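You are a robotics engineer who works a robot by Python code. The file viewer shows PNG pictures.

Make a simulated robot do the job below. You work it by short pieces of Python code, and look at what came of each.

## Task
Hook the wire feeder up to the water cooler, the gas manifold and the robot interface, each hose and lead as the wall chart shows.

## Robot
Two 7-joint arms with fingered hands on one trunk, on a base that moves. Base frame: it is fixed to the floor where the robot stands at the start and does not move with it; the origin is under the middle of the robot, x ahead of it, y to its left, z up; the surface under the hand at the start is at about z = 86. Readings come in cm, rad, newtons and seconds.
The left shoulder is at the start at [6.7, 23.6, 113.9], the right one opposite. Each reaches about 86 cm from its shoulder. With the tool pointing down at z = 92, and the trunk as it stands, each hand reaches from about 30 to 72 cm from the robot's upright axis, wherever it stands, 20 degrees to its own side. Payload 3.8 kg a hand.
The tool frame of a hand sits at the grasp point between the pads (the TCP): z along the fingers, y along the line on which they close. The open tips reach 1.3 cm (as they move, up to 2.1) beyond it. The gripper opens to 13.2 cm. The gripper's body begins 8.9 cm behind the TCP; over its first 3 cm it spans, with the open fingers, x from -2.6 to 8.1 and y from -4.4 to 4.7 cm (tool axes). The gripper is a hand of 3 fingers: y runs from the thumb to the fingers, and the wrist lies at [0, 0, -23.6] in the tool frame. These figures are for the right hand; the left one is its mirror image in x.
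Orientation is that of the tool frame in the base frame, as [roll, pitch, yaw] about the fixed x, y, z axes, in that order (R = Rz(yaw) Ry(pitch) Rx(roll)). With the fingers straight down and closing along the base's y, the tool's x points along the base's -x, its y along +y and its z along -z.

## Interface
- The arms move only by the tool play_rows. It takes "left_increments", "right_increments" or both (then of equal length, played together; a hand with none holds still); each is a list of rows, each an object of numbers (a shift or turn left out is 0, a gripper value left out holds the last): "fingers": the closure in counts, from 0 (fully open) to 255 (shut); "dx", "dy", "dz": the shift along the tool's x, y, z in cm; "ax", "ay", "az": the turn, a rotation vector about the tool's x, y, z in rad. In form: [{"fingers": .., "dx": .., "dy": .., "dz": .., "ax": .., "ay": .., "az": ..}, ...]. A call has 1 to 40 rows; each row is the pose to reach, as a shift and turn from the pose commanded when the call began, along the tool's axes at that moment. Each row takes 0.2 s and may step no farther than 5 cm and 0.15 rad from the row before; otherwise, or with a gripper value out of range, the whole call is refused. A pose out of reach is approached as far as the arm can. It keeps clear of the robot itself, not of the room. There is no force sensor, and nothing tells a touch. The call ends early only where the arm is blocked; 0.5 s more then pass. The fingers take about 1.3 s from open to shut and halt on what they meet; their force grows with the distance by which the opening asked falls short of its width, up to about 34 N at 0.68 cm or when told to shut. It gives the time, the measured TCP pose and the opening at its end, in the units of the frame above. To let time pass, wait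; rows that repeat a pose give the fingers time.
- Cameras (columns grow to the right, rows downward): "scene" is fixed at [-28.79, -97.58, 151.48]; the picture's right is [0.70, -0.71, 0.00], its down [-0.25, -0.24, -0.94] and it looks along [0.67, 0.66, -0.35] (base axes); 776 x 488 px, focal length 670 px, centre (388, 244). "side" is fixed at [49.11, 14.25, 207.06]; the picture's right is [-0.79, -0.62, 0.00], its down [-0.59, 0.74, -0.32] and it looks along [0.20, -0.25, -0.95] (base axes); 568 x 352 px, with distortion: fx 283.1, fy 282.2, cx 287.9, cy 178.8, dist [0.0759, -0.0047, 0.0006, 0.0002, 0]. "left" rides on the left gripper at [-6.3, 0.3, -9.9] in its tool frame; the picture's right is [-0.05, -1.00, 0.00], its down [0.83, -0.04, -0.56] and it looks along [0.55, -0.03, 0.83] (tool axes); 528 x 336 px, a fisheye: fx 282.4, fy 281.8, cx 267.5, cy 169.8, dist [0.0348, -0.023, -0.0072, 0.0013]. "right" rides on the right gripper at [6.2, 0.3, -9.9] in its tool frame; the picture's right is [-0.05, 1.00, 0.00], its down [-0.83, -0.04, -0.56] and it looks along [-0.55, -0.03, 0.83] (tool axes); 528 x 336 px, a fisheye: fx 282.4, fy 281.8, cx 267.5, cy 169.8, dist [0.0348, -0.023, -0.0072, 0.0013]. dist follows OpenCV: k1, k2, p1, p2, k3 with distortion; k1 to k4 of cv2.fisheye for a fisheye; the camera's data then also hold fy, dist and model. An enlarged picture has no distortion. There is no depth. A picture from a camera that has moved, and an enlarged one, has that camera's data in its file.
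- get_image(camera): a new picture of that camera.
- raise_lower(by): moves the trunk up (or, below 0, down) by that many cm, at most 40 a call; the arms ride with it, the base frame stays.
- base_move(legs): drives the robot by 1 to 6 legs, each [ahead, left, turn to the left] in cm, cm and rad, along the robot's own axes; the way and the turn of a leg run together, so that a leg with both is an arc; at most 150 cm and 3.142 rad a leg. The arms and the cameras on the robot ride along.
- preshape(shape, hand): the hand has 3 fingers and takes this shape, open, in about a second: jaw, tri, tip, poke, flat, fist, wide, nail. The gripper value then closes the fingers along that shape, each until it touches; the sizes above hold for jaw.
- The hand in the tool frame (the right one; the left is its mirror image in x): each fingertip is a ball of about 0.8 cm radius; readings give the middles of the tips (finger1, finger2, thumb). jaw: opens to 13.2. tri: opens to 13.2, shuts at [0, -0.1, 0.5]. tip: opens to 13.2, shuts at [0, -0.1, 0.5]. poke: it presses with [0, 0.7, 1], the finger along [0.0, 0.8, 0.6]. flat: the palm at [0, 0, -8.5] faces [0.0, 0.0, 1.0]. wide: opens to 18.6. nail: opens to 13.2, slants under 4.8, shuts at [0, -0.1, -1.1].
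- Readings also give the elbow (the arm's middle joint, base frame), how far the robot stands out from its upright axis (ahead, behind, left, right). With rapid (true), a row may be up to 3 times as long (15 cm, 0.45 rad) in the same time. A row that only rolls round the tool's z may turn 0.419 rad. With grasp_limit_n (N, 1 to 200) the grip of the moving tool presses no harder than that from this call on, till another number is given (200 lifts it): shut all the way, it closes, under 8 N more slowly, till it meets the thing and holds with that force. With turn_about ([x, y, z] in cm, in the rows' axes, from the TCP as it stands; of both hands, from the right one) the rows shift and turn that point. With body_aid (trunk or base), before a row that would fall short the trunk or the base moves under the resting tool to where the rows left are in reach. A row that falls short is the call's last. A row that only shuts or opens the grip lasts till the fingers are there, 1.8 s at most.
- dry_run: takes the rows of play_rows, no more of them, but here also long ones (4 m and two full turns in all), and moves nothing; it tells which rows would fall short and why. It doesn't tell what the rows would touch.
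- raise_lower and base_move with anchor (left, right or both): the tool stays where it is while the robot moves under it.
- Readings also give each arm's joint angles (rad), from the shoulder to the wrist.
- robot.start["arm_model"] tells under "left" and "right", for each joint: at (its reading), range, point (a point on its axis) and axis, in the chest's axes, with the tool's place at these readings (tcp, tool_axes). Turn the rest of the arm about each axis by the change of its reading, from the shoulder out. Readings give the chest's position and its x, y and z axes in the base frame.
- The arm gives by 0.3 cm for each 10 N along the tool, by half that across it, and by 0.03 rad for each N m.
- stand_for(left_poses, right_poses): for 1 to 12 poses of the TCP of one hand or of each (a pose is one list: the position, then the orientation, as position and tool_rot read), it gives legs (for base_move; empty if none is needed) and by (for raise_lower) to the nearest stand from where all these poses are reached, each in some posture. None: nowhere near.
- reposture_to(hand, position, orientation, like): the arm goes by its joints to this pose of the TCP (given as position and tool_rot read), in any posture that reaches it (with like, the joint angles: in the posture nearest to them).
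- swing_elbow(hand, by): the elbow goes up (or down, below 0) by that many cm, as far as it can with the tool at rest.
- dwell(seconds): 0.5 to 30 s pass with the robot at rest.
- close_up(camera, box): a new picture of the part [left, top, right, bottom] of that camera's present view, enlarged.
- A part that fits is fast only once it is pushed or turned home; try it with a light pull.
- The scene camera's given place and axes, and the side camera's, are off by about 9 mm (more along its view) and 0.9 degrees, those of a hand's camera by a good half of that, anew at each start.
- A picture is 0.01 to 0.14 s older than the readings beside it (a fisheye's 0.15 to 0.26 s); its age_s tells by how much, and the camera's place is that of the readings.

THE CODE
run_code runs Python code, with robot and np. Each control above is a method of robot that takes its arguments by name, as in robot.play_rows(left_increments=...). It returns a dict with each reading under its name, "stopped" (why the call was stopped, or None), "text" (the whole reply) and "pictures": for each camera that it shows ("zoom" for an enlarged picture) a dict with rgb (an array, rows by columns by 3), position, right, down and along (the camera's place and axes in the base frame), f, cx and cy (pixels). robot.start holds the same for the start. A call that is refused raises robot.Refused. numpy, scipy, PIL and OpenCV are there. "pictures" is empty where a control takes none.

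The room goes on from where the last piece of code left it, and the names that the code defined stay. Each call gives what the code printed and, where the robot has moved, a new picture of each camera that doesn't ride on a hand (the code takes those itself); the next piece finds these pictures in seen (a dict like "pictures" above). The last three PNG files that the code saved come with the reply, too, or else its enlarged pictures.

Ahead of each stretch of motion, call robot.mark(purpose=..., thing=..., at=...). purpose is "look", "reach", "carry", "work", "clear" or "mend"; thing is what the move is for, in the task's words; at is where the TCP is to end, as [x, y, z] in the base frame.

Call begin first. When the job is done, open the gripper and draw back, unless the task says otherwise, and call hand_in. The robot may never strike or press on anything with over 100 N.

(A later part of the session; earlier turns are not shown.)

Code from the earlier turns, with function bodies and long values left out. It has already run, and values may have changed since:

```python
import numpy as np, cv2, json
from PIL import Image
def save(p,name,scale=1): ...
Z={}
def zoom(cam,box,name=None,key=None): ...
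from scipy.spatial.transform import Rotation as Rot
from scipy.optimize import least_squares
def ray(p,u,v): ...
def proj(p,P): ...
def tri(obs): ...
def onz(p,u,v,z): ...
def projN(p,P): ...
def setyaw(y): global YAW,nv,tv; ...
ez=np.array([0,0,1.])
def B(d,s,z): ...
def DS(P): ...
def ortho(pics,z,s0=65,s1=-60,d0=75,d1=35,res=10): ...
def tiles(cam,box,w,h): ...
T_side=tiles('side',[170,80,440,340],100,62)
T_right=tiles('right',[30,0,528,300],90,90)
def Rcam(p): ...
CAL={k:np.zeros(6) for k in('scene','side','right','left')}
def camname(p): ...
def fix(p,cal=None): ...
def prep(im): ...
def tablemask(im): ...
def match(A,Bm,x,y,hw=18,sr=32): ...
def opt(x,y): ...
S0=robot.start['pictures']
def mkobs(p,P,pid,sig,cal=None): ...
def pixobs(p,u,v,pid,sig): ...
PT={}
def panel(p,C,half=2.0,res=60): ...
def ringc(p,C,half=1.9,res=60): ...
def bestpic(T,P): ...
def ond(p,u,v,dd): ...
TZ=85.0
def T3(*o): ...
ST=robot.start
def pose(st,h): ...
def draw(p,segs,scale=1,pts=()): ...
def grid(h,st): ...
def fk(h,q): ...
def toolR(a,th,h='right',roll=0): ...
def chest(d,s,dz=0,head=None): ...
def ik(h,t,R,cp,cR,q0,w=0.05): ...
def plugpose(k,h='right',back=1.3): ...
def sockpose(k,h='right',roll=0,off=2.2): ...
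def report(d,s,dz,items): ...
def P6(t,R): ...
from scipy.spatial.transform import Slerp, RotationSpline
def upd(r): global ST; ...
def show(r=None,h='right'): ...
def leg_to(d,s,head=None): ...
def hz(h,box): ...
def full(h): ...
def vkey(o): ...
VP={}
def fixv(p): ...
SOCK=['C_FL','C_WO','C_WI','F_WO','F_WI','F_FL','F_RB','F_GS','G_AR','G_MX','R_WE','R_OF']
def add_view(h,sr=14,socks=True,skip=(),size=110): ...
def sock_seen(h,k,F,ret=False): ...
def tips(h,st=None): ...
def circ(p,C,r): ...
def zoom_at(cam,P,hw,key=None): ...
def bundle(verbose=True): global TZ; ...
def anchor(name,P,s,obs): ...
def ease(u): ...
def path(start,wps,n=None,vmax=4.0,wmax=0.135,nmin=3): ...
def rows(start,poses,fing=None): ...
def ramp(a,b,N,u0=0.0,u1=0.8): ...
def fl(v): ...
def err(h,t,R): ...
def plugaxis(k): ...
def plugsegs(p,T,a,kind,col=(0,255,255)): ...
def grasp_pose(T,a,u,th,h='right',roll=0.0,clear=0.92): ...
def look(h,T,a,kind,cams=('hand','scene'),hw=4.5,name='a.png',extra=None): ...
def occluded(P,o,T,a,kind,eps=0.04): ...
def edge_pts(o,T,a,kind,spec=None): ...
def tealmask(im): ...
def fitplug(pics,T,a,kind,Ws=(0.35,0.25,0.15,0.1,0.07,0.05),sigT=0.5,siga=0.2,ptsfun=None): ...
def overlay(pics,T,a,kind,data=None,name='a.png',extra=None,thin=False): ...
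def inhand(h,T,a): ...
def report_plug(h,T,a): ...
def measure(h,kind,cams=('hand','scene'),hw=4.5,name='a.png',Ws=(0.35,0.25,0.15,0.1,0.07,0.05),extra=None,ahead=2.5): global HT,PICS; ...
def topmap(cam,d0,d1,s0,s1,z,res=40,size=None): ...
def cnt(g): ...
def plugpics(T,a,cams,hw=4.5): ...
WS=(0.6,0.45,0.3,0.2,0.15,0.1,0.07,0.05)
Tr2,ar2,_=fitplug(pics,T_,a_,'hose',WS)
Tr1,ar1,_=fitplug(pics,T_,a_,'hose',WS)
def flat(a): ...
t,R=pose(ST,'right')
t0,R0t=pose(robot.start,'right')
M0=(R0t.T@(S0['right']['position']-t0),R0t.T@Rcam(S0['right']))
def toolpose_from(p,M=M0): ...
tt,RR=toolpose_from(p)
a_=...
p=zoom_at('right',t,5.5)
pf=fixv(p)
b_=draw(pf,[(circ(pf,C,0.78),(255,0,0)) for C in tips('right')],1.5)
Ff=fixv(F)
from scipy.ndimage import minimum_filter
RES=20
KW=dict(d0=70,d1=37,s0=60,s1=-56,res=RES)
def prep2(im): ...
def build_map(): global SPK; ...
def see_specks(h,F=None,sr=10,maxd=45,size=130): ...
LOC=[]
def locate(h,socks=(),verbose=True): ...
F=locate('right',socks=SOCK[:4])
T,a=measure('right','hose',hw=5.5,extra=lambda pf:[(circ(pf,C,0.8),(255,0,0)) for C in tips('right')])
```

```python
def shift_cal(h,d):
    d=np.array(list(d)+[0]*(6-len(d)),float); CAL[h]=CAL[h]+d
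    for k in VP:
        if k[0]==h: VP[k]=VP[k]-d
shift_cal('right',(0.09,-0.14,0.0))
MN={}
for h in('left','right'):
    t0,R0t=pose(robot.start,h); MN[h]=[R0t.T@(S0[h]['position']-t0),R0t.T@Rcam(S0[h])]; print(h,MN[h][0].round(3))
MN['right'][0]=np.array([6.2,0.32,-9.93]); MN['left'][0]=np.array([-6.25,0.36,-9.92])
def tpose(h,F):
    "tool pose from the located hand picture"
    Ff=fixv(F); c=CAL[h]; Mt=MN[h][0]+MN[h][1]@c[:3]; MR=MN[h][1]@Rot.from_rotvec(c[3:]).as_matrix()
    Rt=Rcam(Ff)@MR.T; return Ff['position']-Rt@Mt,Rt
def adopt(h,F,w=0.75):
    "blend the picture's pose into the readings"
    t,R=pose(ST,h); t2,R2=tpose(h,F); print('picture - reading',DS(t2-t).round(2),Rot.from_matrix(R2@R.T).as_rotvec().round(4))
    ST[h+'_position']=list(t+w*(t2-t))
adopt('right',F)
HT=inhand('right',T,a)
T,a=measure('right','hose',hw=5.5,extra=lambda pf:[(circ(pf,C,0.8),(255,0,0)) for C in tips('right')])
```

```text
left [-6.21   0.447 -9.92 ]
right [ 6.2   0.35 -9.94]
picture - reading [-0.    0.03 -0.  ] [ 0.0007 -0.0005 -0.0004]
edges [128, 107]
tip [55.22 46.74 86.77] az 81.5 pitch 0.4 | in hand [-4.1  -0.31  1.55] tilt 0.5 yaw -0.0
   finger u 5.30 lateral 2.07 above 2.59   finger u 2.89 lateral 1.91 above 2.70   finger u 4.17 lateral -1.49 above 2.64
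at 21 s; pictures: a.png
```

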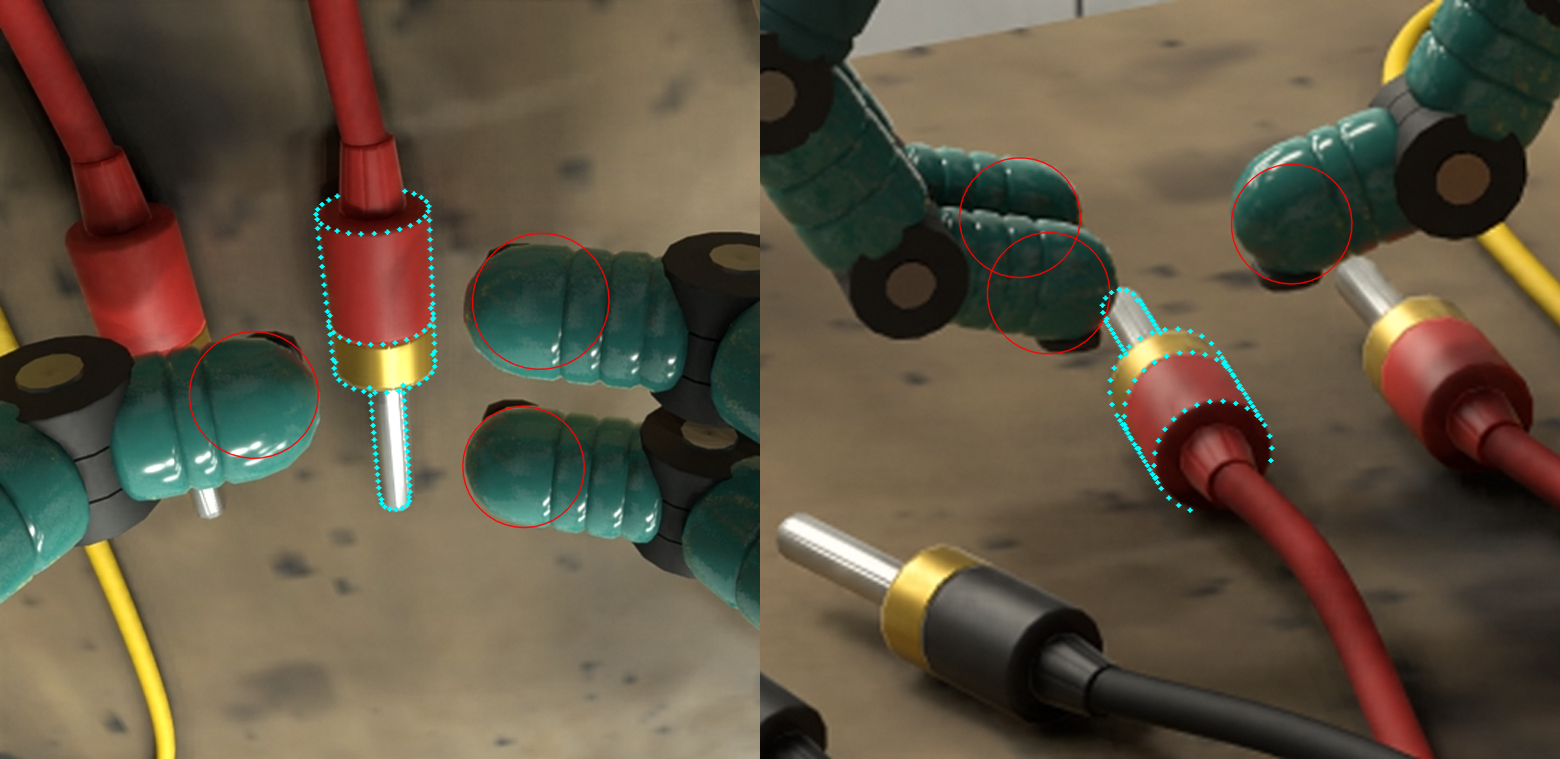

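```python
s=pose(ST,'right'); ah=flat(a); l=np.cross(ez,ah)
def wp(x,dz,yaw): return (s[0]+l*x-ez*dz,Rot.from_rotvec(ez*yaw).as_matrix()@s[1])
W_=[wp(-0.05,0.6,0),wp(-0.1,1.4,0),wp(0.1,1.85,0.005),wp(0.55,2.05,0.02),wp(1.0,2.3,0.04),wp(1.35,2.52,0.055),wp(1.45,2.62,0.06)]
W_+=[W_[-1]]*2
robot.mark(purpose='reach',thing='red hose',at=fl(W_[-1][0]))
r=upd(robot.play_rows(right_increments=rows(s,W_,[None]*8+[255]),grasp_limit_n=5)); show(); print(err('right',*W_[-1]),[DS(v).round(2) for v in tips('right')])
HT=inhand('right',T+l*1.75,Rot.from_rotvec(0.06*ez).apply(a))
```

```text
t=24.3 right stopped: None DS [52.91 42.9  85.84] gap 1.26 q [ 2.16  0.19 -1.76  1.24 -1.19  1.16  1.48] elbow [ 45.  16. 120.] tips [[1.26, 1.47, -1.11], [-1.18, 1.44, -1.03], [-0.04, -1.47, -1.37]]
([0.05, -0.01, 0.21], [-0.0024, 0.0064, -0.0009]) [array([51.33, 41.76, 86.93]), array([51.58, 44.19, 86.89]), array([54.38, 42.79, 87.21])]
at 24 s; pictures: scene, side
```

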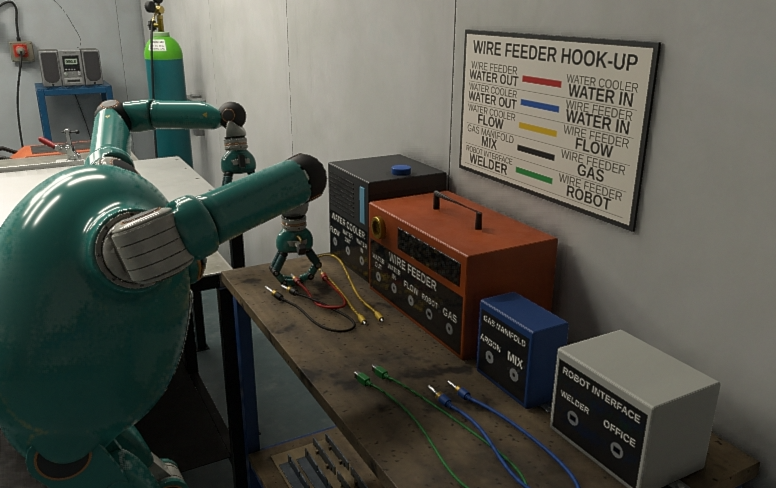

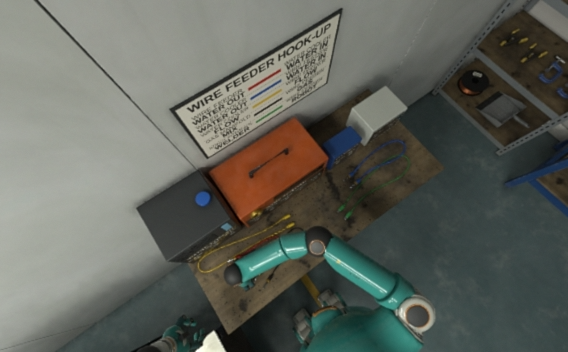

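```python
def tipc(h): return lambda pf:[(circ(pf,C,0.8),(255,0,0)) for C in tips(h)]
F=locate('right'); adopt('right',F)
T,a=measure('right','hose',hw=4.5,Ws=WS)
```

```text
located right specks 34 socks 0 inliers 34 med 0.70 corr [-0.0699, 0.0638, -0.015, -0.0005, -0.0004, 0.0004]
picture - reading [-0.09  0.08 -0.18] [-0.0006 -0.0018 -0.0005]
edges [106, 82]
tip [53.2  46.79 86.92] az 86.1 pitch 2.0 | in hand [-3.87 -0.01 -1.16] tilt -1.2 yaw 1.2
   finger u 5.09 lateral 1.59 above 0.05   finger u 2.66 lateral 1.51 above -0.08   finger u 3.85 lateral -1.38 above 0.29
at 24 s; pictures: a.png
```

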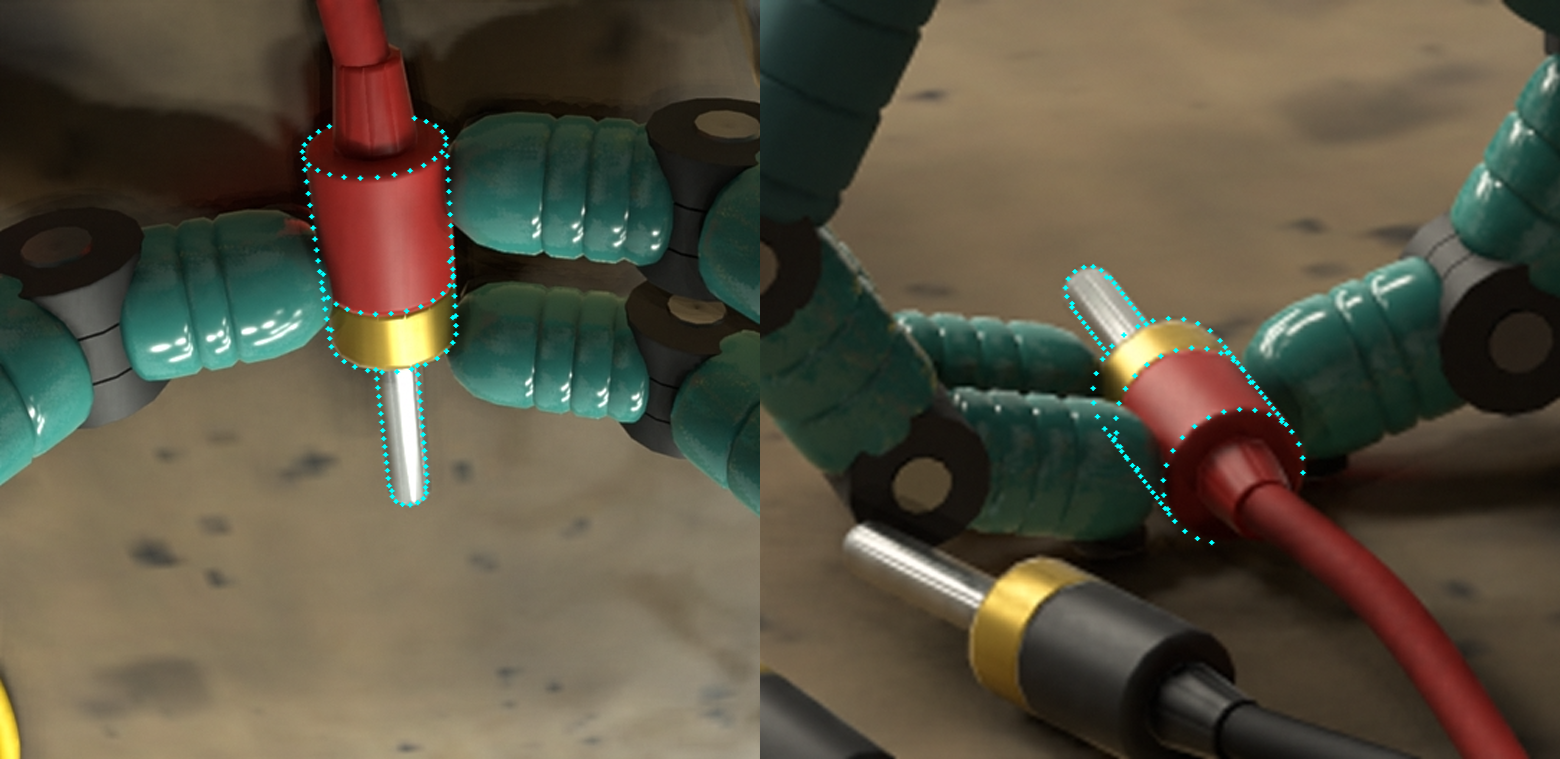

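```python
s=pose(ST,'right'); W_=[(s[0]+ez*z,s[1]) for z in(0.5,1.3,2.1)]
robot.mark(purpose='carry',thing='red hose',at=fl(PT['C_WI']-nv*3))
r=upd(robot.play_rows(right_increments=rows(s,W_))); show(); print(err('right',*W_[-1]))
```

```text
t=25.4 right stopped: None DS [52.99 42.9  87.98] gap 1.21 q [ 2.19  0.22 -1.74  1.25 -1.17  1.19  1.47] elbow [ 45.  15. 121.] tips [[1.26, 1.47, -1.11], [-1.18, 1.44, -1.03], [0.01, -1.44, -1.25]]
([0.15, -0.07, 0.18], [0.0, 0.0, 0.0])
at 25 s; pictures: scene, side
```

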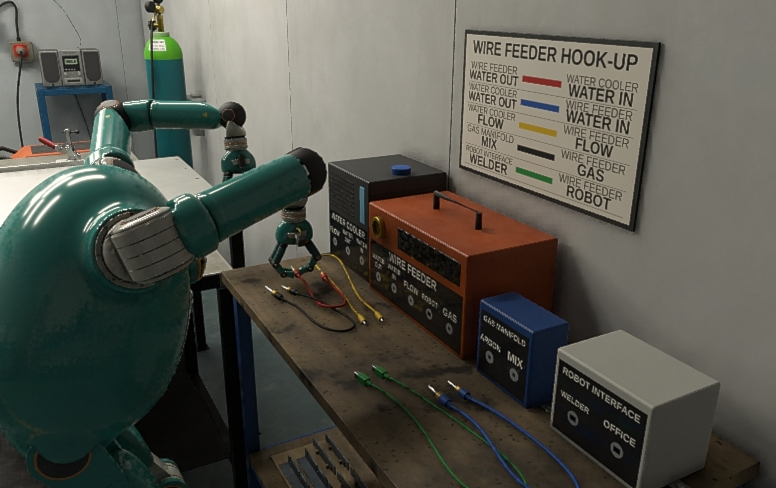

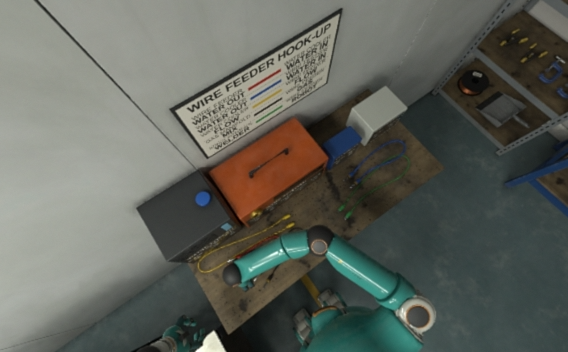

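```python
F=locate('right'); adopt('right',F)
T,a=measure('right','hose',hw=4.5,Ws=WS)
save(topmap('scene',68,42,56,16,TZ+0.3,res=28),'b.png')
```

```text
located right specks 36 socks 0 inliers 35 med 0.61 corr [0.0479, -0.0802, 0.0023, -0.0013, -0.0012, 0.0013]
picture - reading [-0.2   0.08 -0.21] [ 0.0005 -0.0026 -0.0015]
edges [107, 83]
tip [53.15 46.78 89.15] az 86.6 pitch 4.6 | in hand [-3.86  0.04 -1.28] tilt -3.8 yaw 1.7
   finger u 5.07 lateral 1.59 above 0.17   finger u 2.64 lateral 1.48 above -0.07   finger u 3.90 lateral -1.36 above 0.23
at 25 s; pictures: a.png, b.png
```

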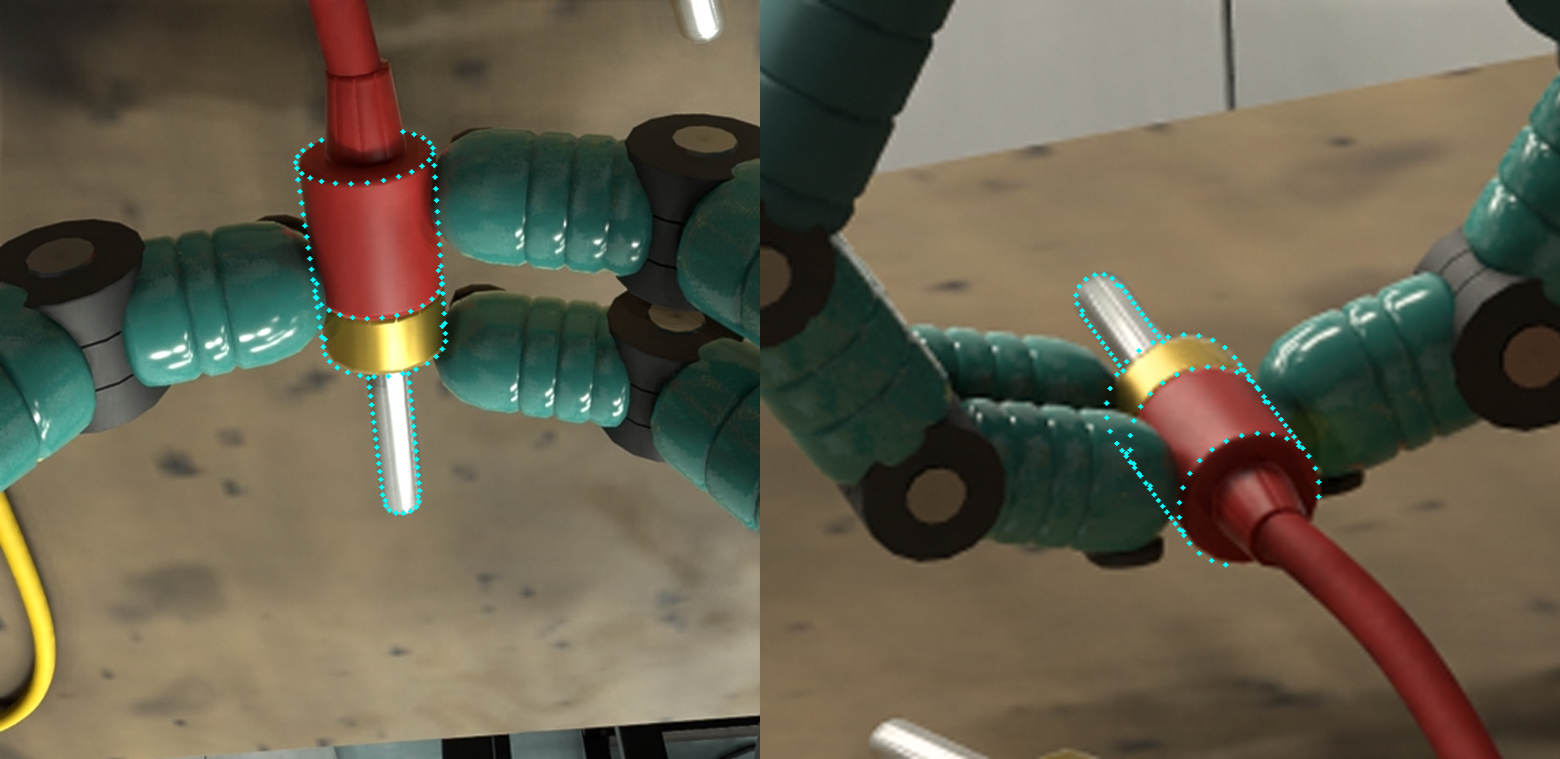

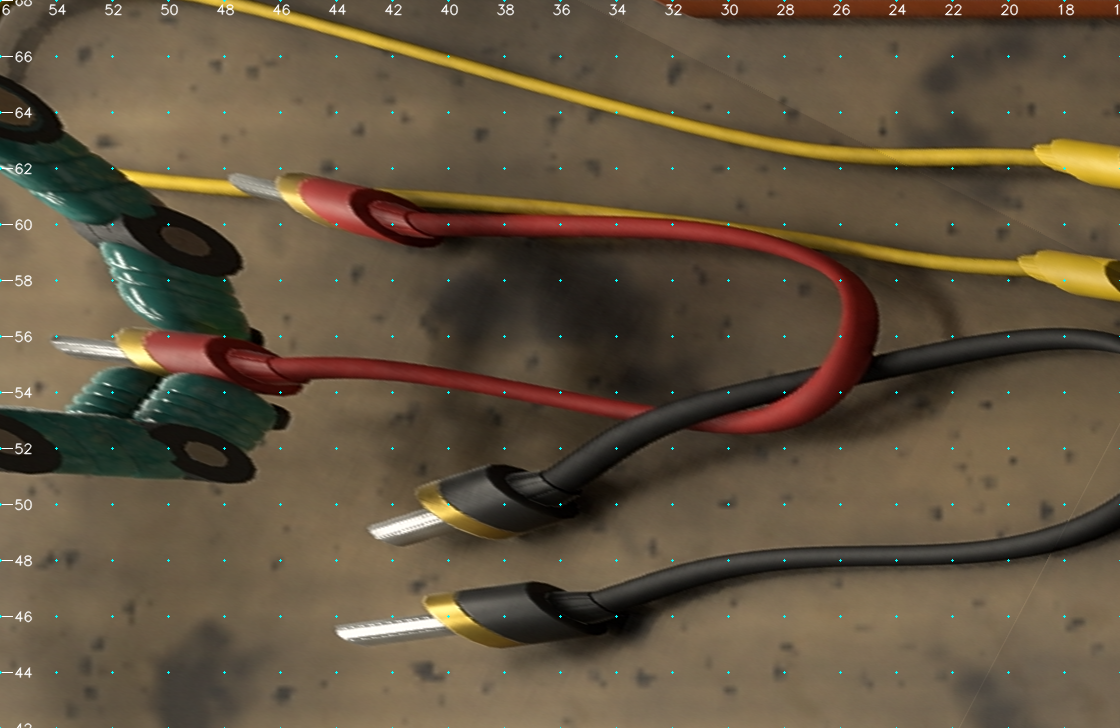

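```python
def ins_pose(h,k,gap,tilt,roll=0.0,ht=None,aim=True,dx=(0,0)):
    "hand pose that puts the plug's tip gap cm before socket k, hand leaning back by tilt"
    Tl,al=ht or HT
    R=toolR(nv,tilt,h,roll); a=R@al; yv=Rot.from_rotvec(nv*roll).apply(tv)
    up=np.cross(nv,yv); R=Rot.from_rotvec(-up*np.arctan2(a@yv,a@nv)).as_matrix()@R; a=R@al
    S=PT[k]+dx[0]*tv+dx[1]*ez
    T=S-(a/(a@nv)*gap if aim and gap>0 else nv*gap)
    return T-R@Tl,R
def dry(h,s,ps,f=None):
    r=robot.dry_run(**{h+'_increments':rows(s,ps,f)}); print(r['text'].split('\n'+h+' fingertips')[0]); return r
s=pose(ST,'right'); ROLL=np.radians(-15)
pre=ins_pose('right','F_WO',1.2,np.radians(3),ROLL)
mid=(B(54.5,36,91.5),Slerp([0,1],Rot.from_matrix([s[1],pre[1]]))(0.42).as_matrix())
ps_=path(s,[mid,pre],vmax=2.5,wmax=0.125); print(len(ps_),DS(pre[0]),DS(pre[1]@HT[1]))
fin=ins_pose('right','F_WO',-1.8,np.radians(8),ROLL)
dry('right',s,ps_+path(pre,[fin],n=4))
cp,cR=np.array(ST['chest position']),np.array(ST['chest axes']).T
print(ik('right',*pre,cp,cR,np.array(ST['right_joint angles'])))
```

```text
17 [62.34789108 26.35768913 89.37873128] [0.992901   0.0307849  0.11489083]
every row is in reach
(array([ 2.25927168,  0.39216683, -2.00443022,  1.23040242, -1.12187299,
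        1.30416028,  2.71226611]), np.float64(0.0001387037404603848), np.float64(0.2897038916855239), array([ 45.50494329,  10.01801688, 124.22207366]))
at 25 s; pictures: scene, side
```

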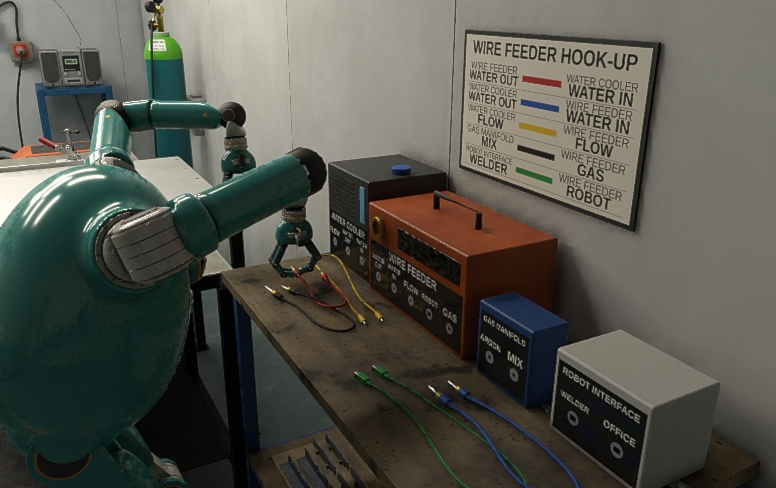

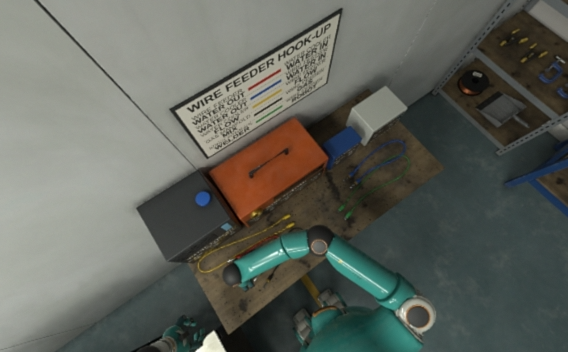

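```python
robot.mark(purpose='carry',thing='red hose',at=fl(pre[0]))
r=upd(robot.play_rows(right_increments=rows(s,ps_))); show(); print(err('right',*pre))
```

```text
t=29.3 right stopped: None DS [62.3  26.22 89.39] gap 0.81 q [ 2.29  0.39 -2.06  1.25 -1.08  1.26  2.7 ] elbow [ 45.  10. 125.] tips [[1.21, 0.98, -1.14], [-1.2, 1.17, -1.01], [0.0, -1.41, -1.11]]
([-0.04, -0.14, 0.01], [0.0035, -0.0046, 0.0027])
at 29 s; pictures: scene, side
```

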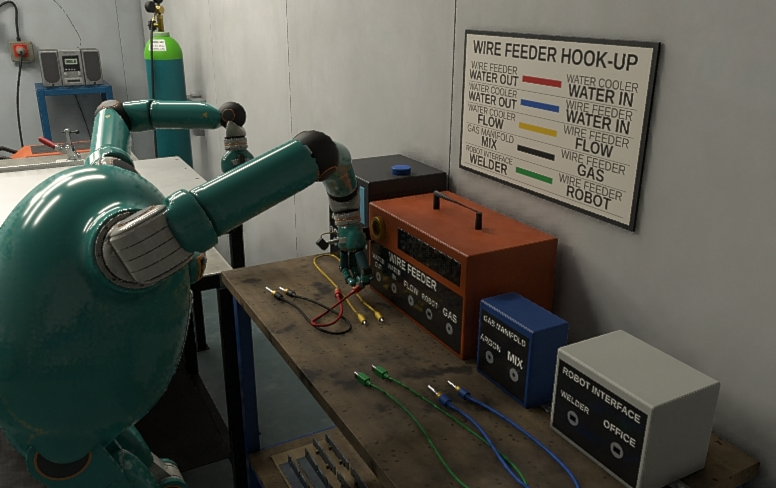

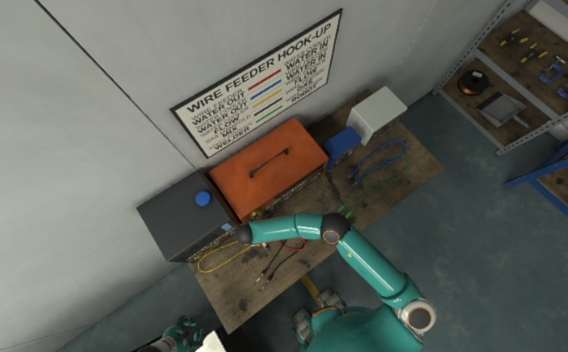

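```python
def ringx(k): return lambda pf:[([PT[k]+r*(np.cos(w)*tv+np.sin(w)*ez) for w in np.linspace(0,2*np.pi,40)],(255,0,0)) for r in(0.37,1.2)]
F=locate('right',socks=SOCK[2:6]); adopt('right',F)
T,a=measure('right','hose',hw=4.5,Ws=WS,extra=ringx('F_WO'),ahead=1.5); print('tip - socket',DS(T-PT['F_WO']).round(2))
save(zoom('scene',[255,225,415,345]),'b.png')
```

```text
located right specks 51 socks 1 inliers 52 med 0.35 corr [-0.0863, 0.0945, 0.1521, -0.0015, 0.0022, 0.0015]
picture - reading [ 0.04  0.05 -0.1 ] [-0.0008  0.      0.0014]
edges [71, 44]
tip [65.89 26.53 90.93] az -1.7 pitch 4.4 | in hand [-3.64 -0.04 -1.42] tilt -0.5 yaw -1.1
   finger u 4.87 lateral 0.93 above -0.24   finger u 2.47 lateral 1.16 above -0.39   finger u 3.62 lateral -1.44 above -0.28
tip - socket [-1.45 -0.17 -0.04]
at 29 s; pictures: a.png, b.png
```

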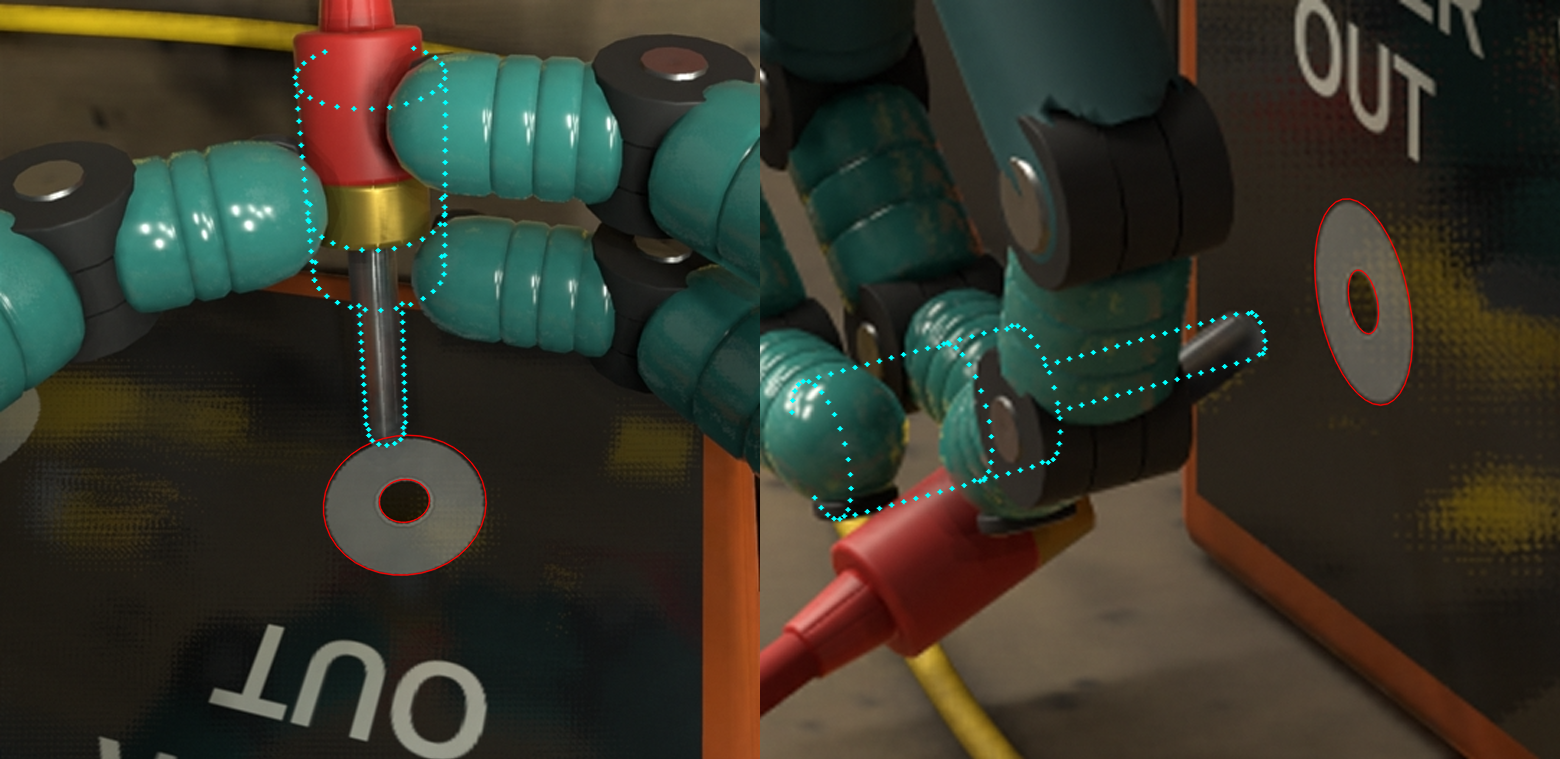

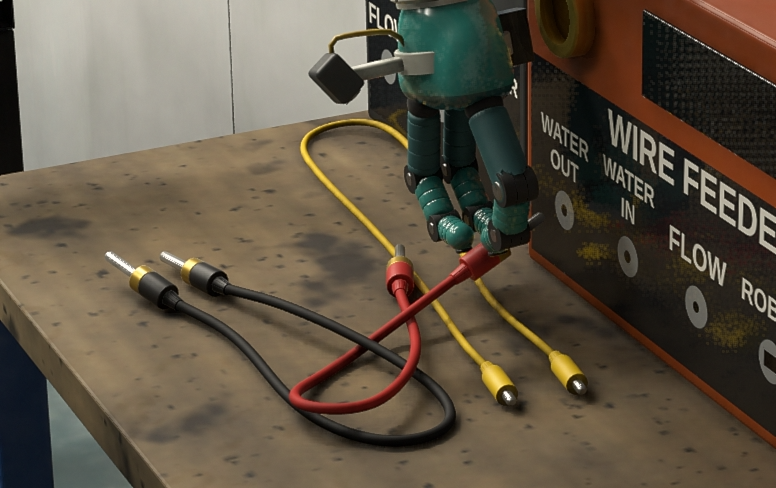

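```python
a0=B(np.cos(0.45),0.08,np.sin(0.45)); a0/=np.linalg.norm(a0); T0=T+nv*0.0+ez*0.05
pics=[zoom_at('right',T0-a0*3,4.8),zoom_at('scene',T0-a0*3,6.5),zoom_at('left',T0-a0*3,6)]
T,a,data=fitplug(pics[:2],T0,a0,'hose',WS); report_plug('right',T,a); overlay(pics,T,a,'hose',name='a.png'); HT=inhand('right',T,a)
im=Image.open('a.png'); im.resize((im.width*3//4,im.height*3//4),Image.LANCZOS).save('a.png')
save(zoom_at('scene',T-a*3.6,3.2),'b.png',1.5)
```

```text
tip [65.8  26.57 90.98] az 5.9 pitch 22.8 | in hand [-3.56 -0.02 -1.49] tilt -20.2 yaw 1.2
   finger u 4.57 lateral 1.10 above 1.23   finger u 2.35 lateral 1.24 above 0.33   finger u 3.50 lateral -1.32 above 0.83
at 29 s; pictures: a.png, b.png
```

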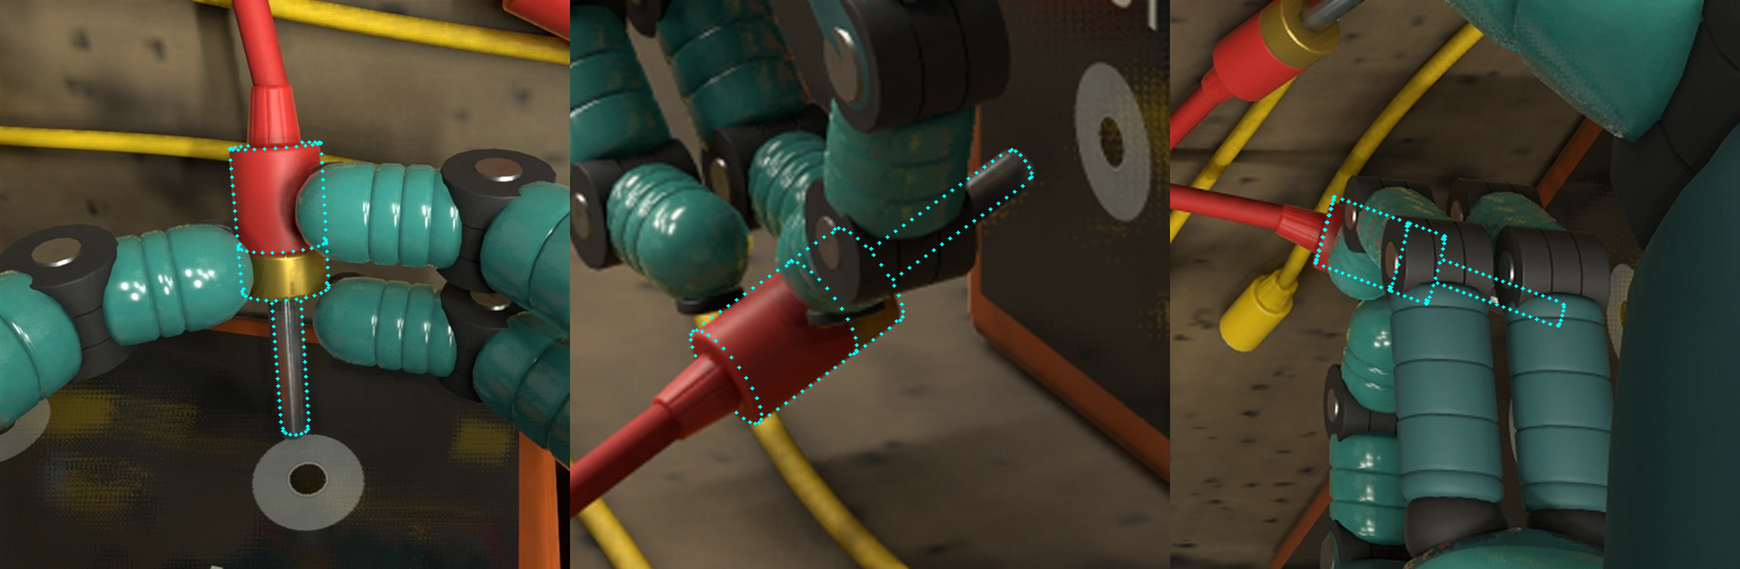

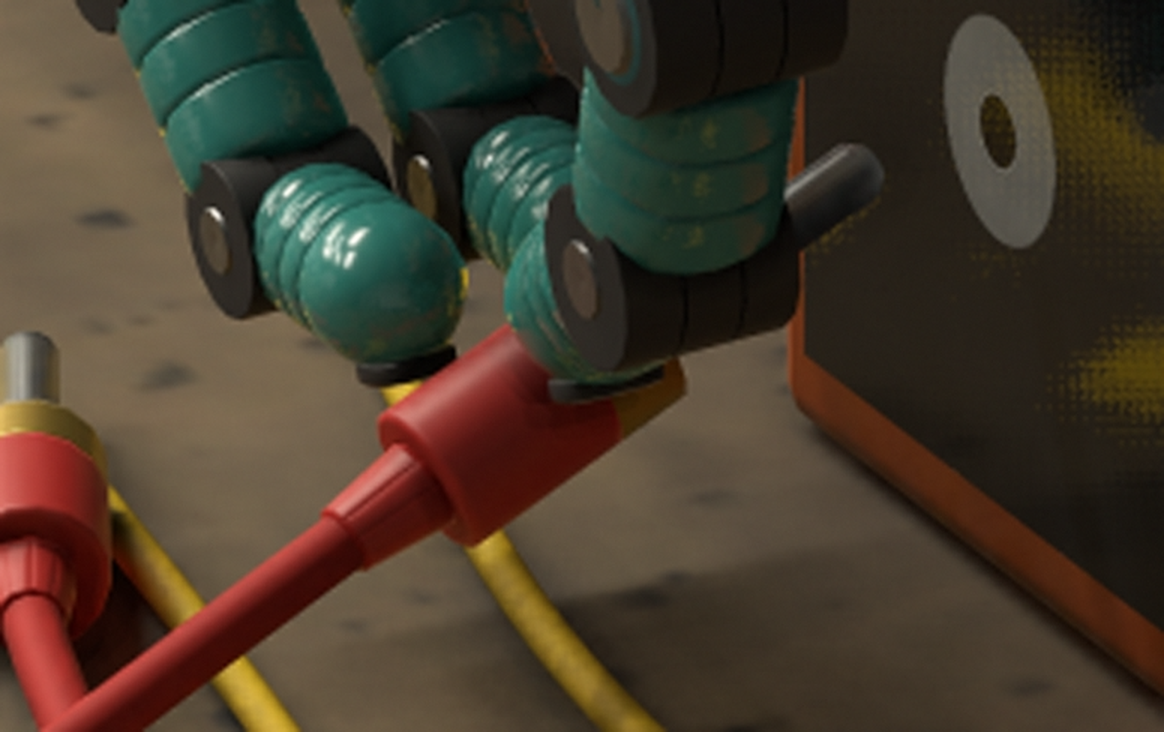

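```python
save(np.vstack([topmap('scene',68,38,58,4,TZ+0.3,res=22),topmap('side',68,38,58,4,TZ+0.3,res=22)]),'a.png')
```

```text
at 29 s; pictures: a.png
```

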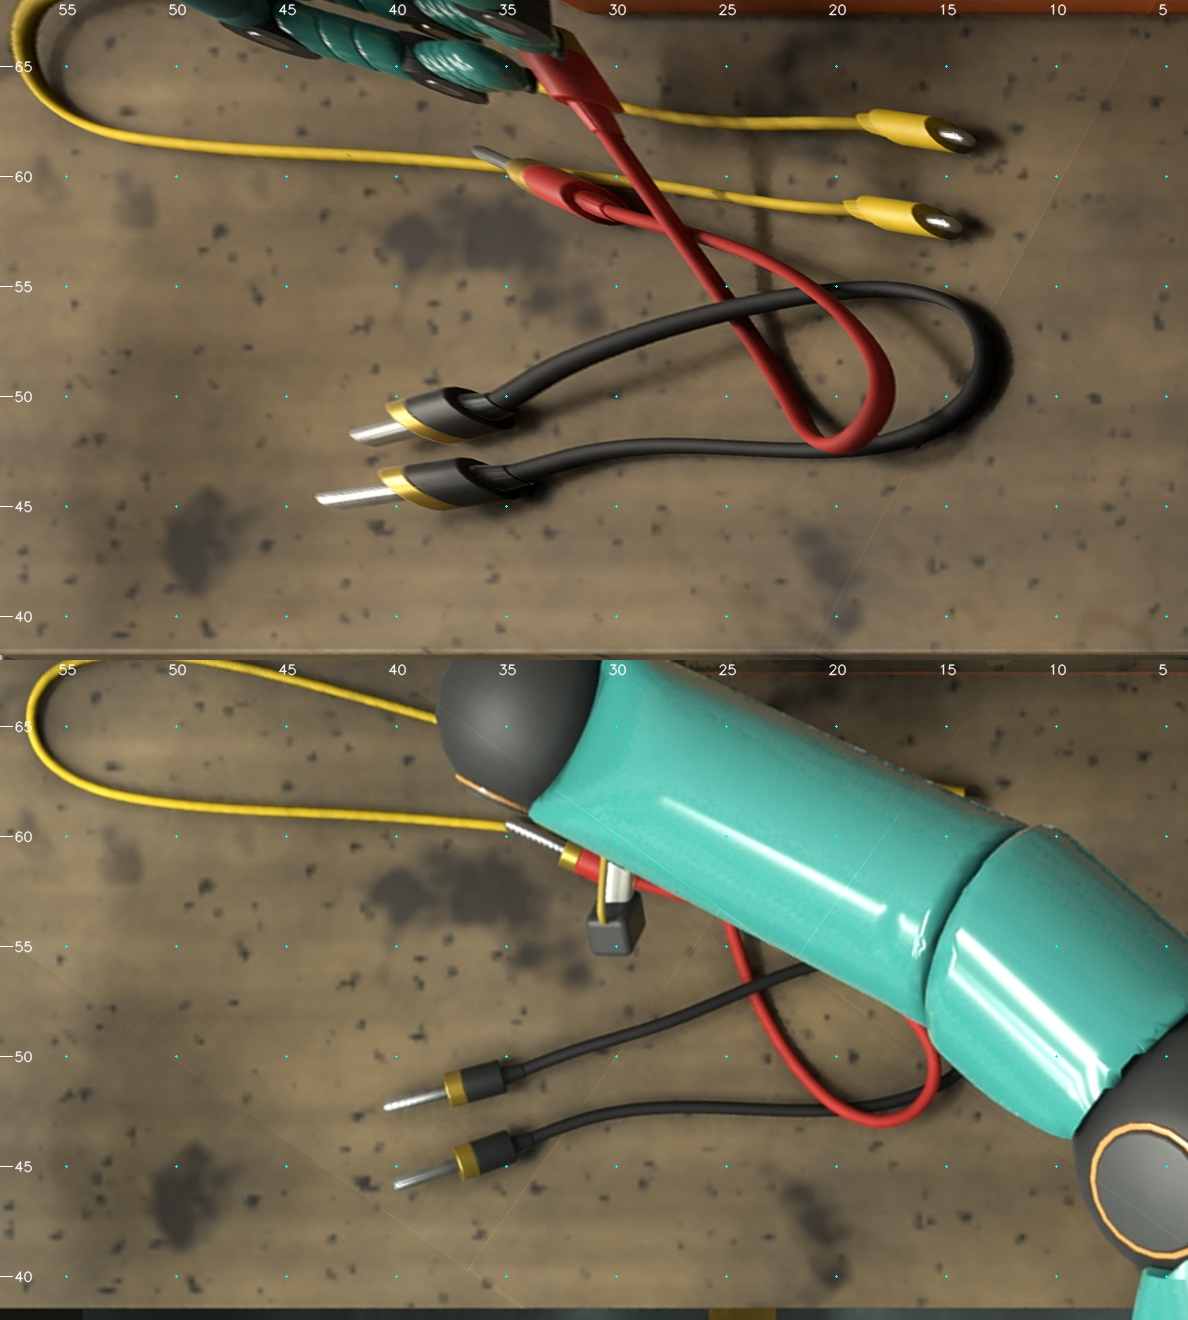

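```python
s=pose(ST,'right'); Rdown=toolR(B(np.cos(1.35),np.sin(1.35),0),np.radians(-3))
dest=(B(54.0,44.0,87.4),Rdown)
w1=(B(57.5,28.5,89.3),Slerp([0,1],Rot.from_matrix([s[1],Rdown]))(0.25).as_matrix())
ps_=path(s,[w1],n=4); HTp=HT
robot.mark(purpose='mend',thing='red hose',at=fl(dest[0]))
r=upd(robot.play_rows(right_increments=rows(s,ps_))); show()
```

```text
t=30.7 right stopped: None DS [57.6  28.69 89.62] gap 0.81 q [ 2.34  0.42 -2.02  1.45 -1.1   1.18  2.53] elbow [ 45.  10. 127.] tips [[1.21, 0.98, -1.14], [-1.2, 1.17, -1.01], [0.0, -1.41, -1.11]]
at 31 s; pictures: scene, side
```

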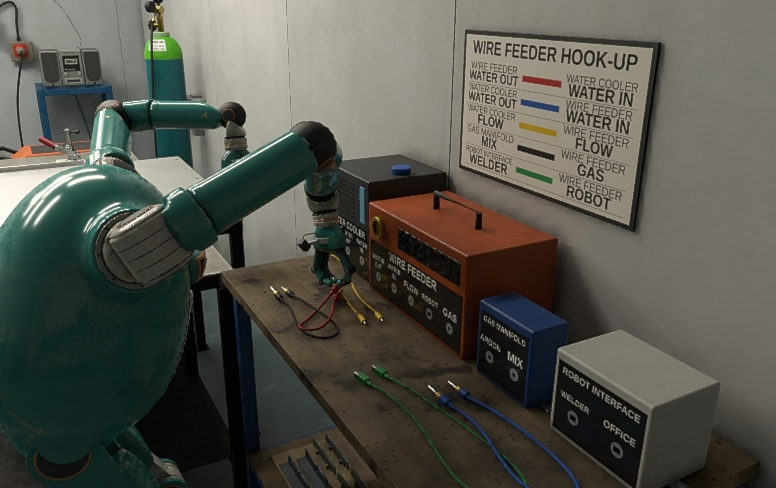

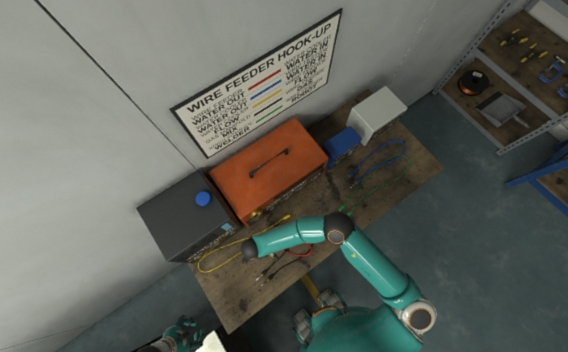

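```python
F=locate('right'); adopt('right',F)
T,a=measure('right','hose',hw=4.8,Ws=WS,ahead=3)
```

```text
located right specks 29 socks 0 inliers 28 med 0.37 corr [-0.243, 0.05, 0.1518, -0.002, 0.002, 0.0003]
picture - reading [-0.   -0.04 -0.3 ] [-0.0017 -0.0014  0.0007]
edges [89, 69]
tip [60.8  30.25 90.85] az 26.7 pitch 20.9 | in hand [-3.53  0.18 -1.54] tilt -22.5 yaw 3.3
   finger u 4.48 lateral 1.06 above 1.31   finger u 2.30 lateral 1.12 above 0.34   finger u 3.51 lateral -1.39 above 0.91
at 31 s; pictures: a.png
```

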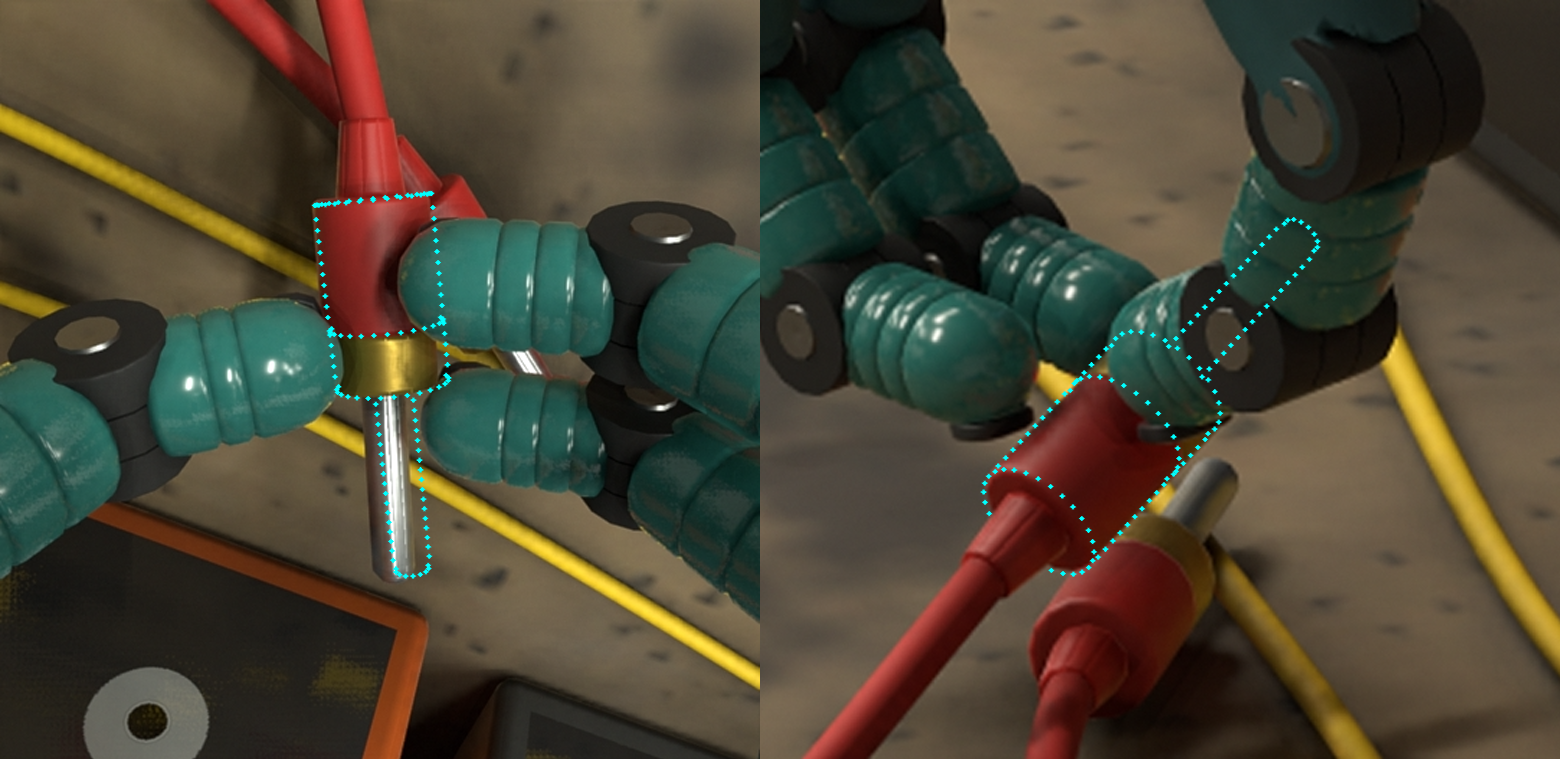

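```python
def same_view(p,q):
    k=q['f']/p['f']; M=np.array([[k,0,q['cx']-k*p['cx']],[0,k,q['cy']-k*p['cy']]]); return cv2.warpAffine(p['rgb'],M,q['rgb'].shape[1::-1],flags=cv2.INTER_CUBIC)
A_=same_view(pics[0],PICS[0]); B_=PICS[0]['rgb']
e=cv2.Canny(cv2.GaussianBlur(A_,(0,0),1),25,60); C_=B_.copy(); C_[e>0]=(0,255,255)
save(np.hstack([A_[100:430,150:400],B_[100:430,150:400],C_[100:430,150:400]]),'a.png',2.4)
```

```text
at 31 s; pictures: a.png
```

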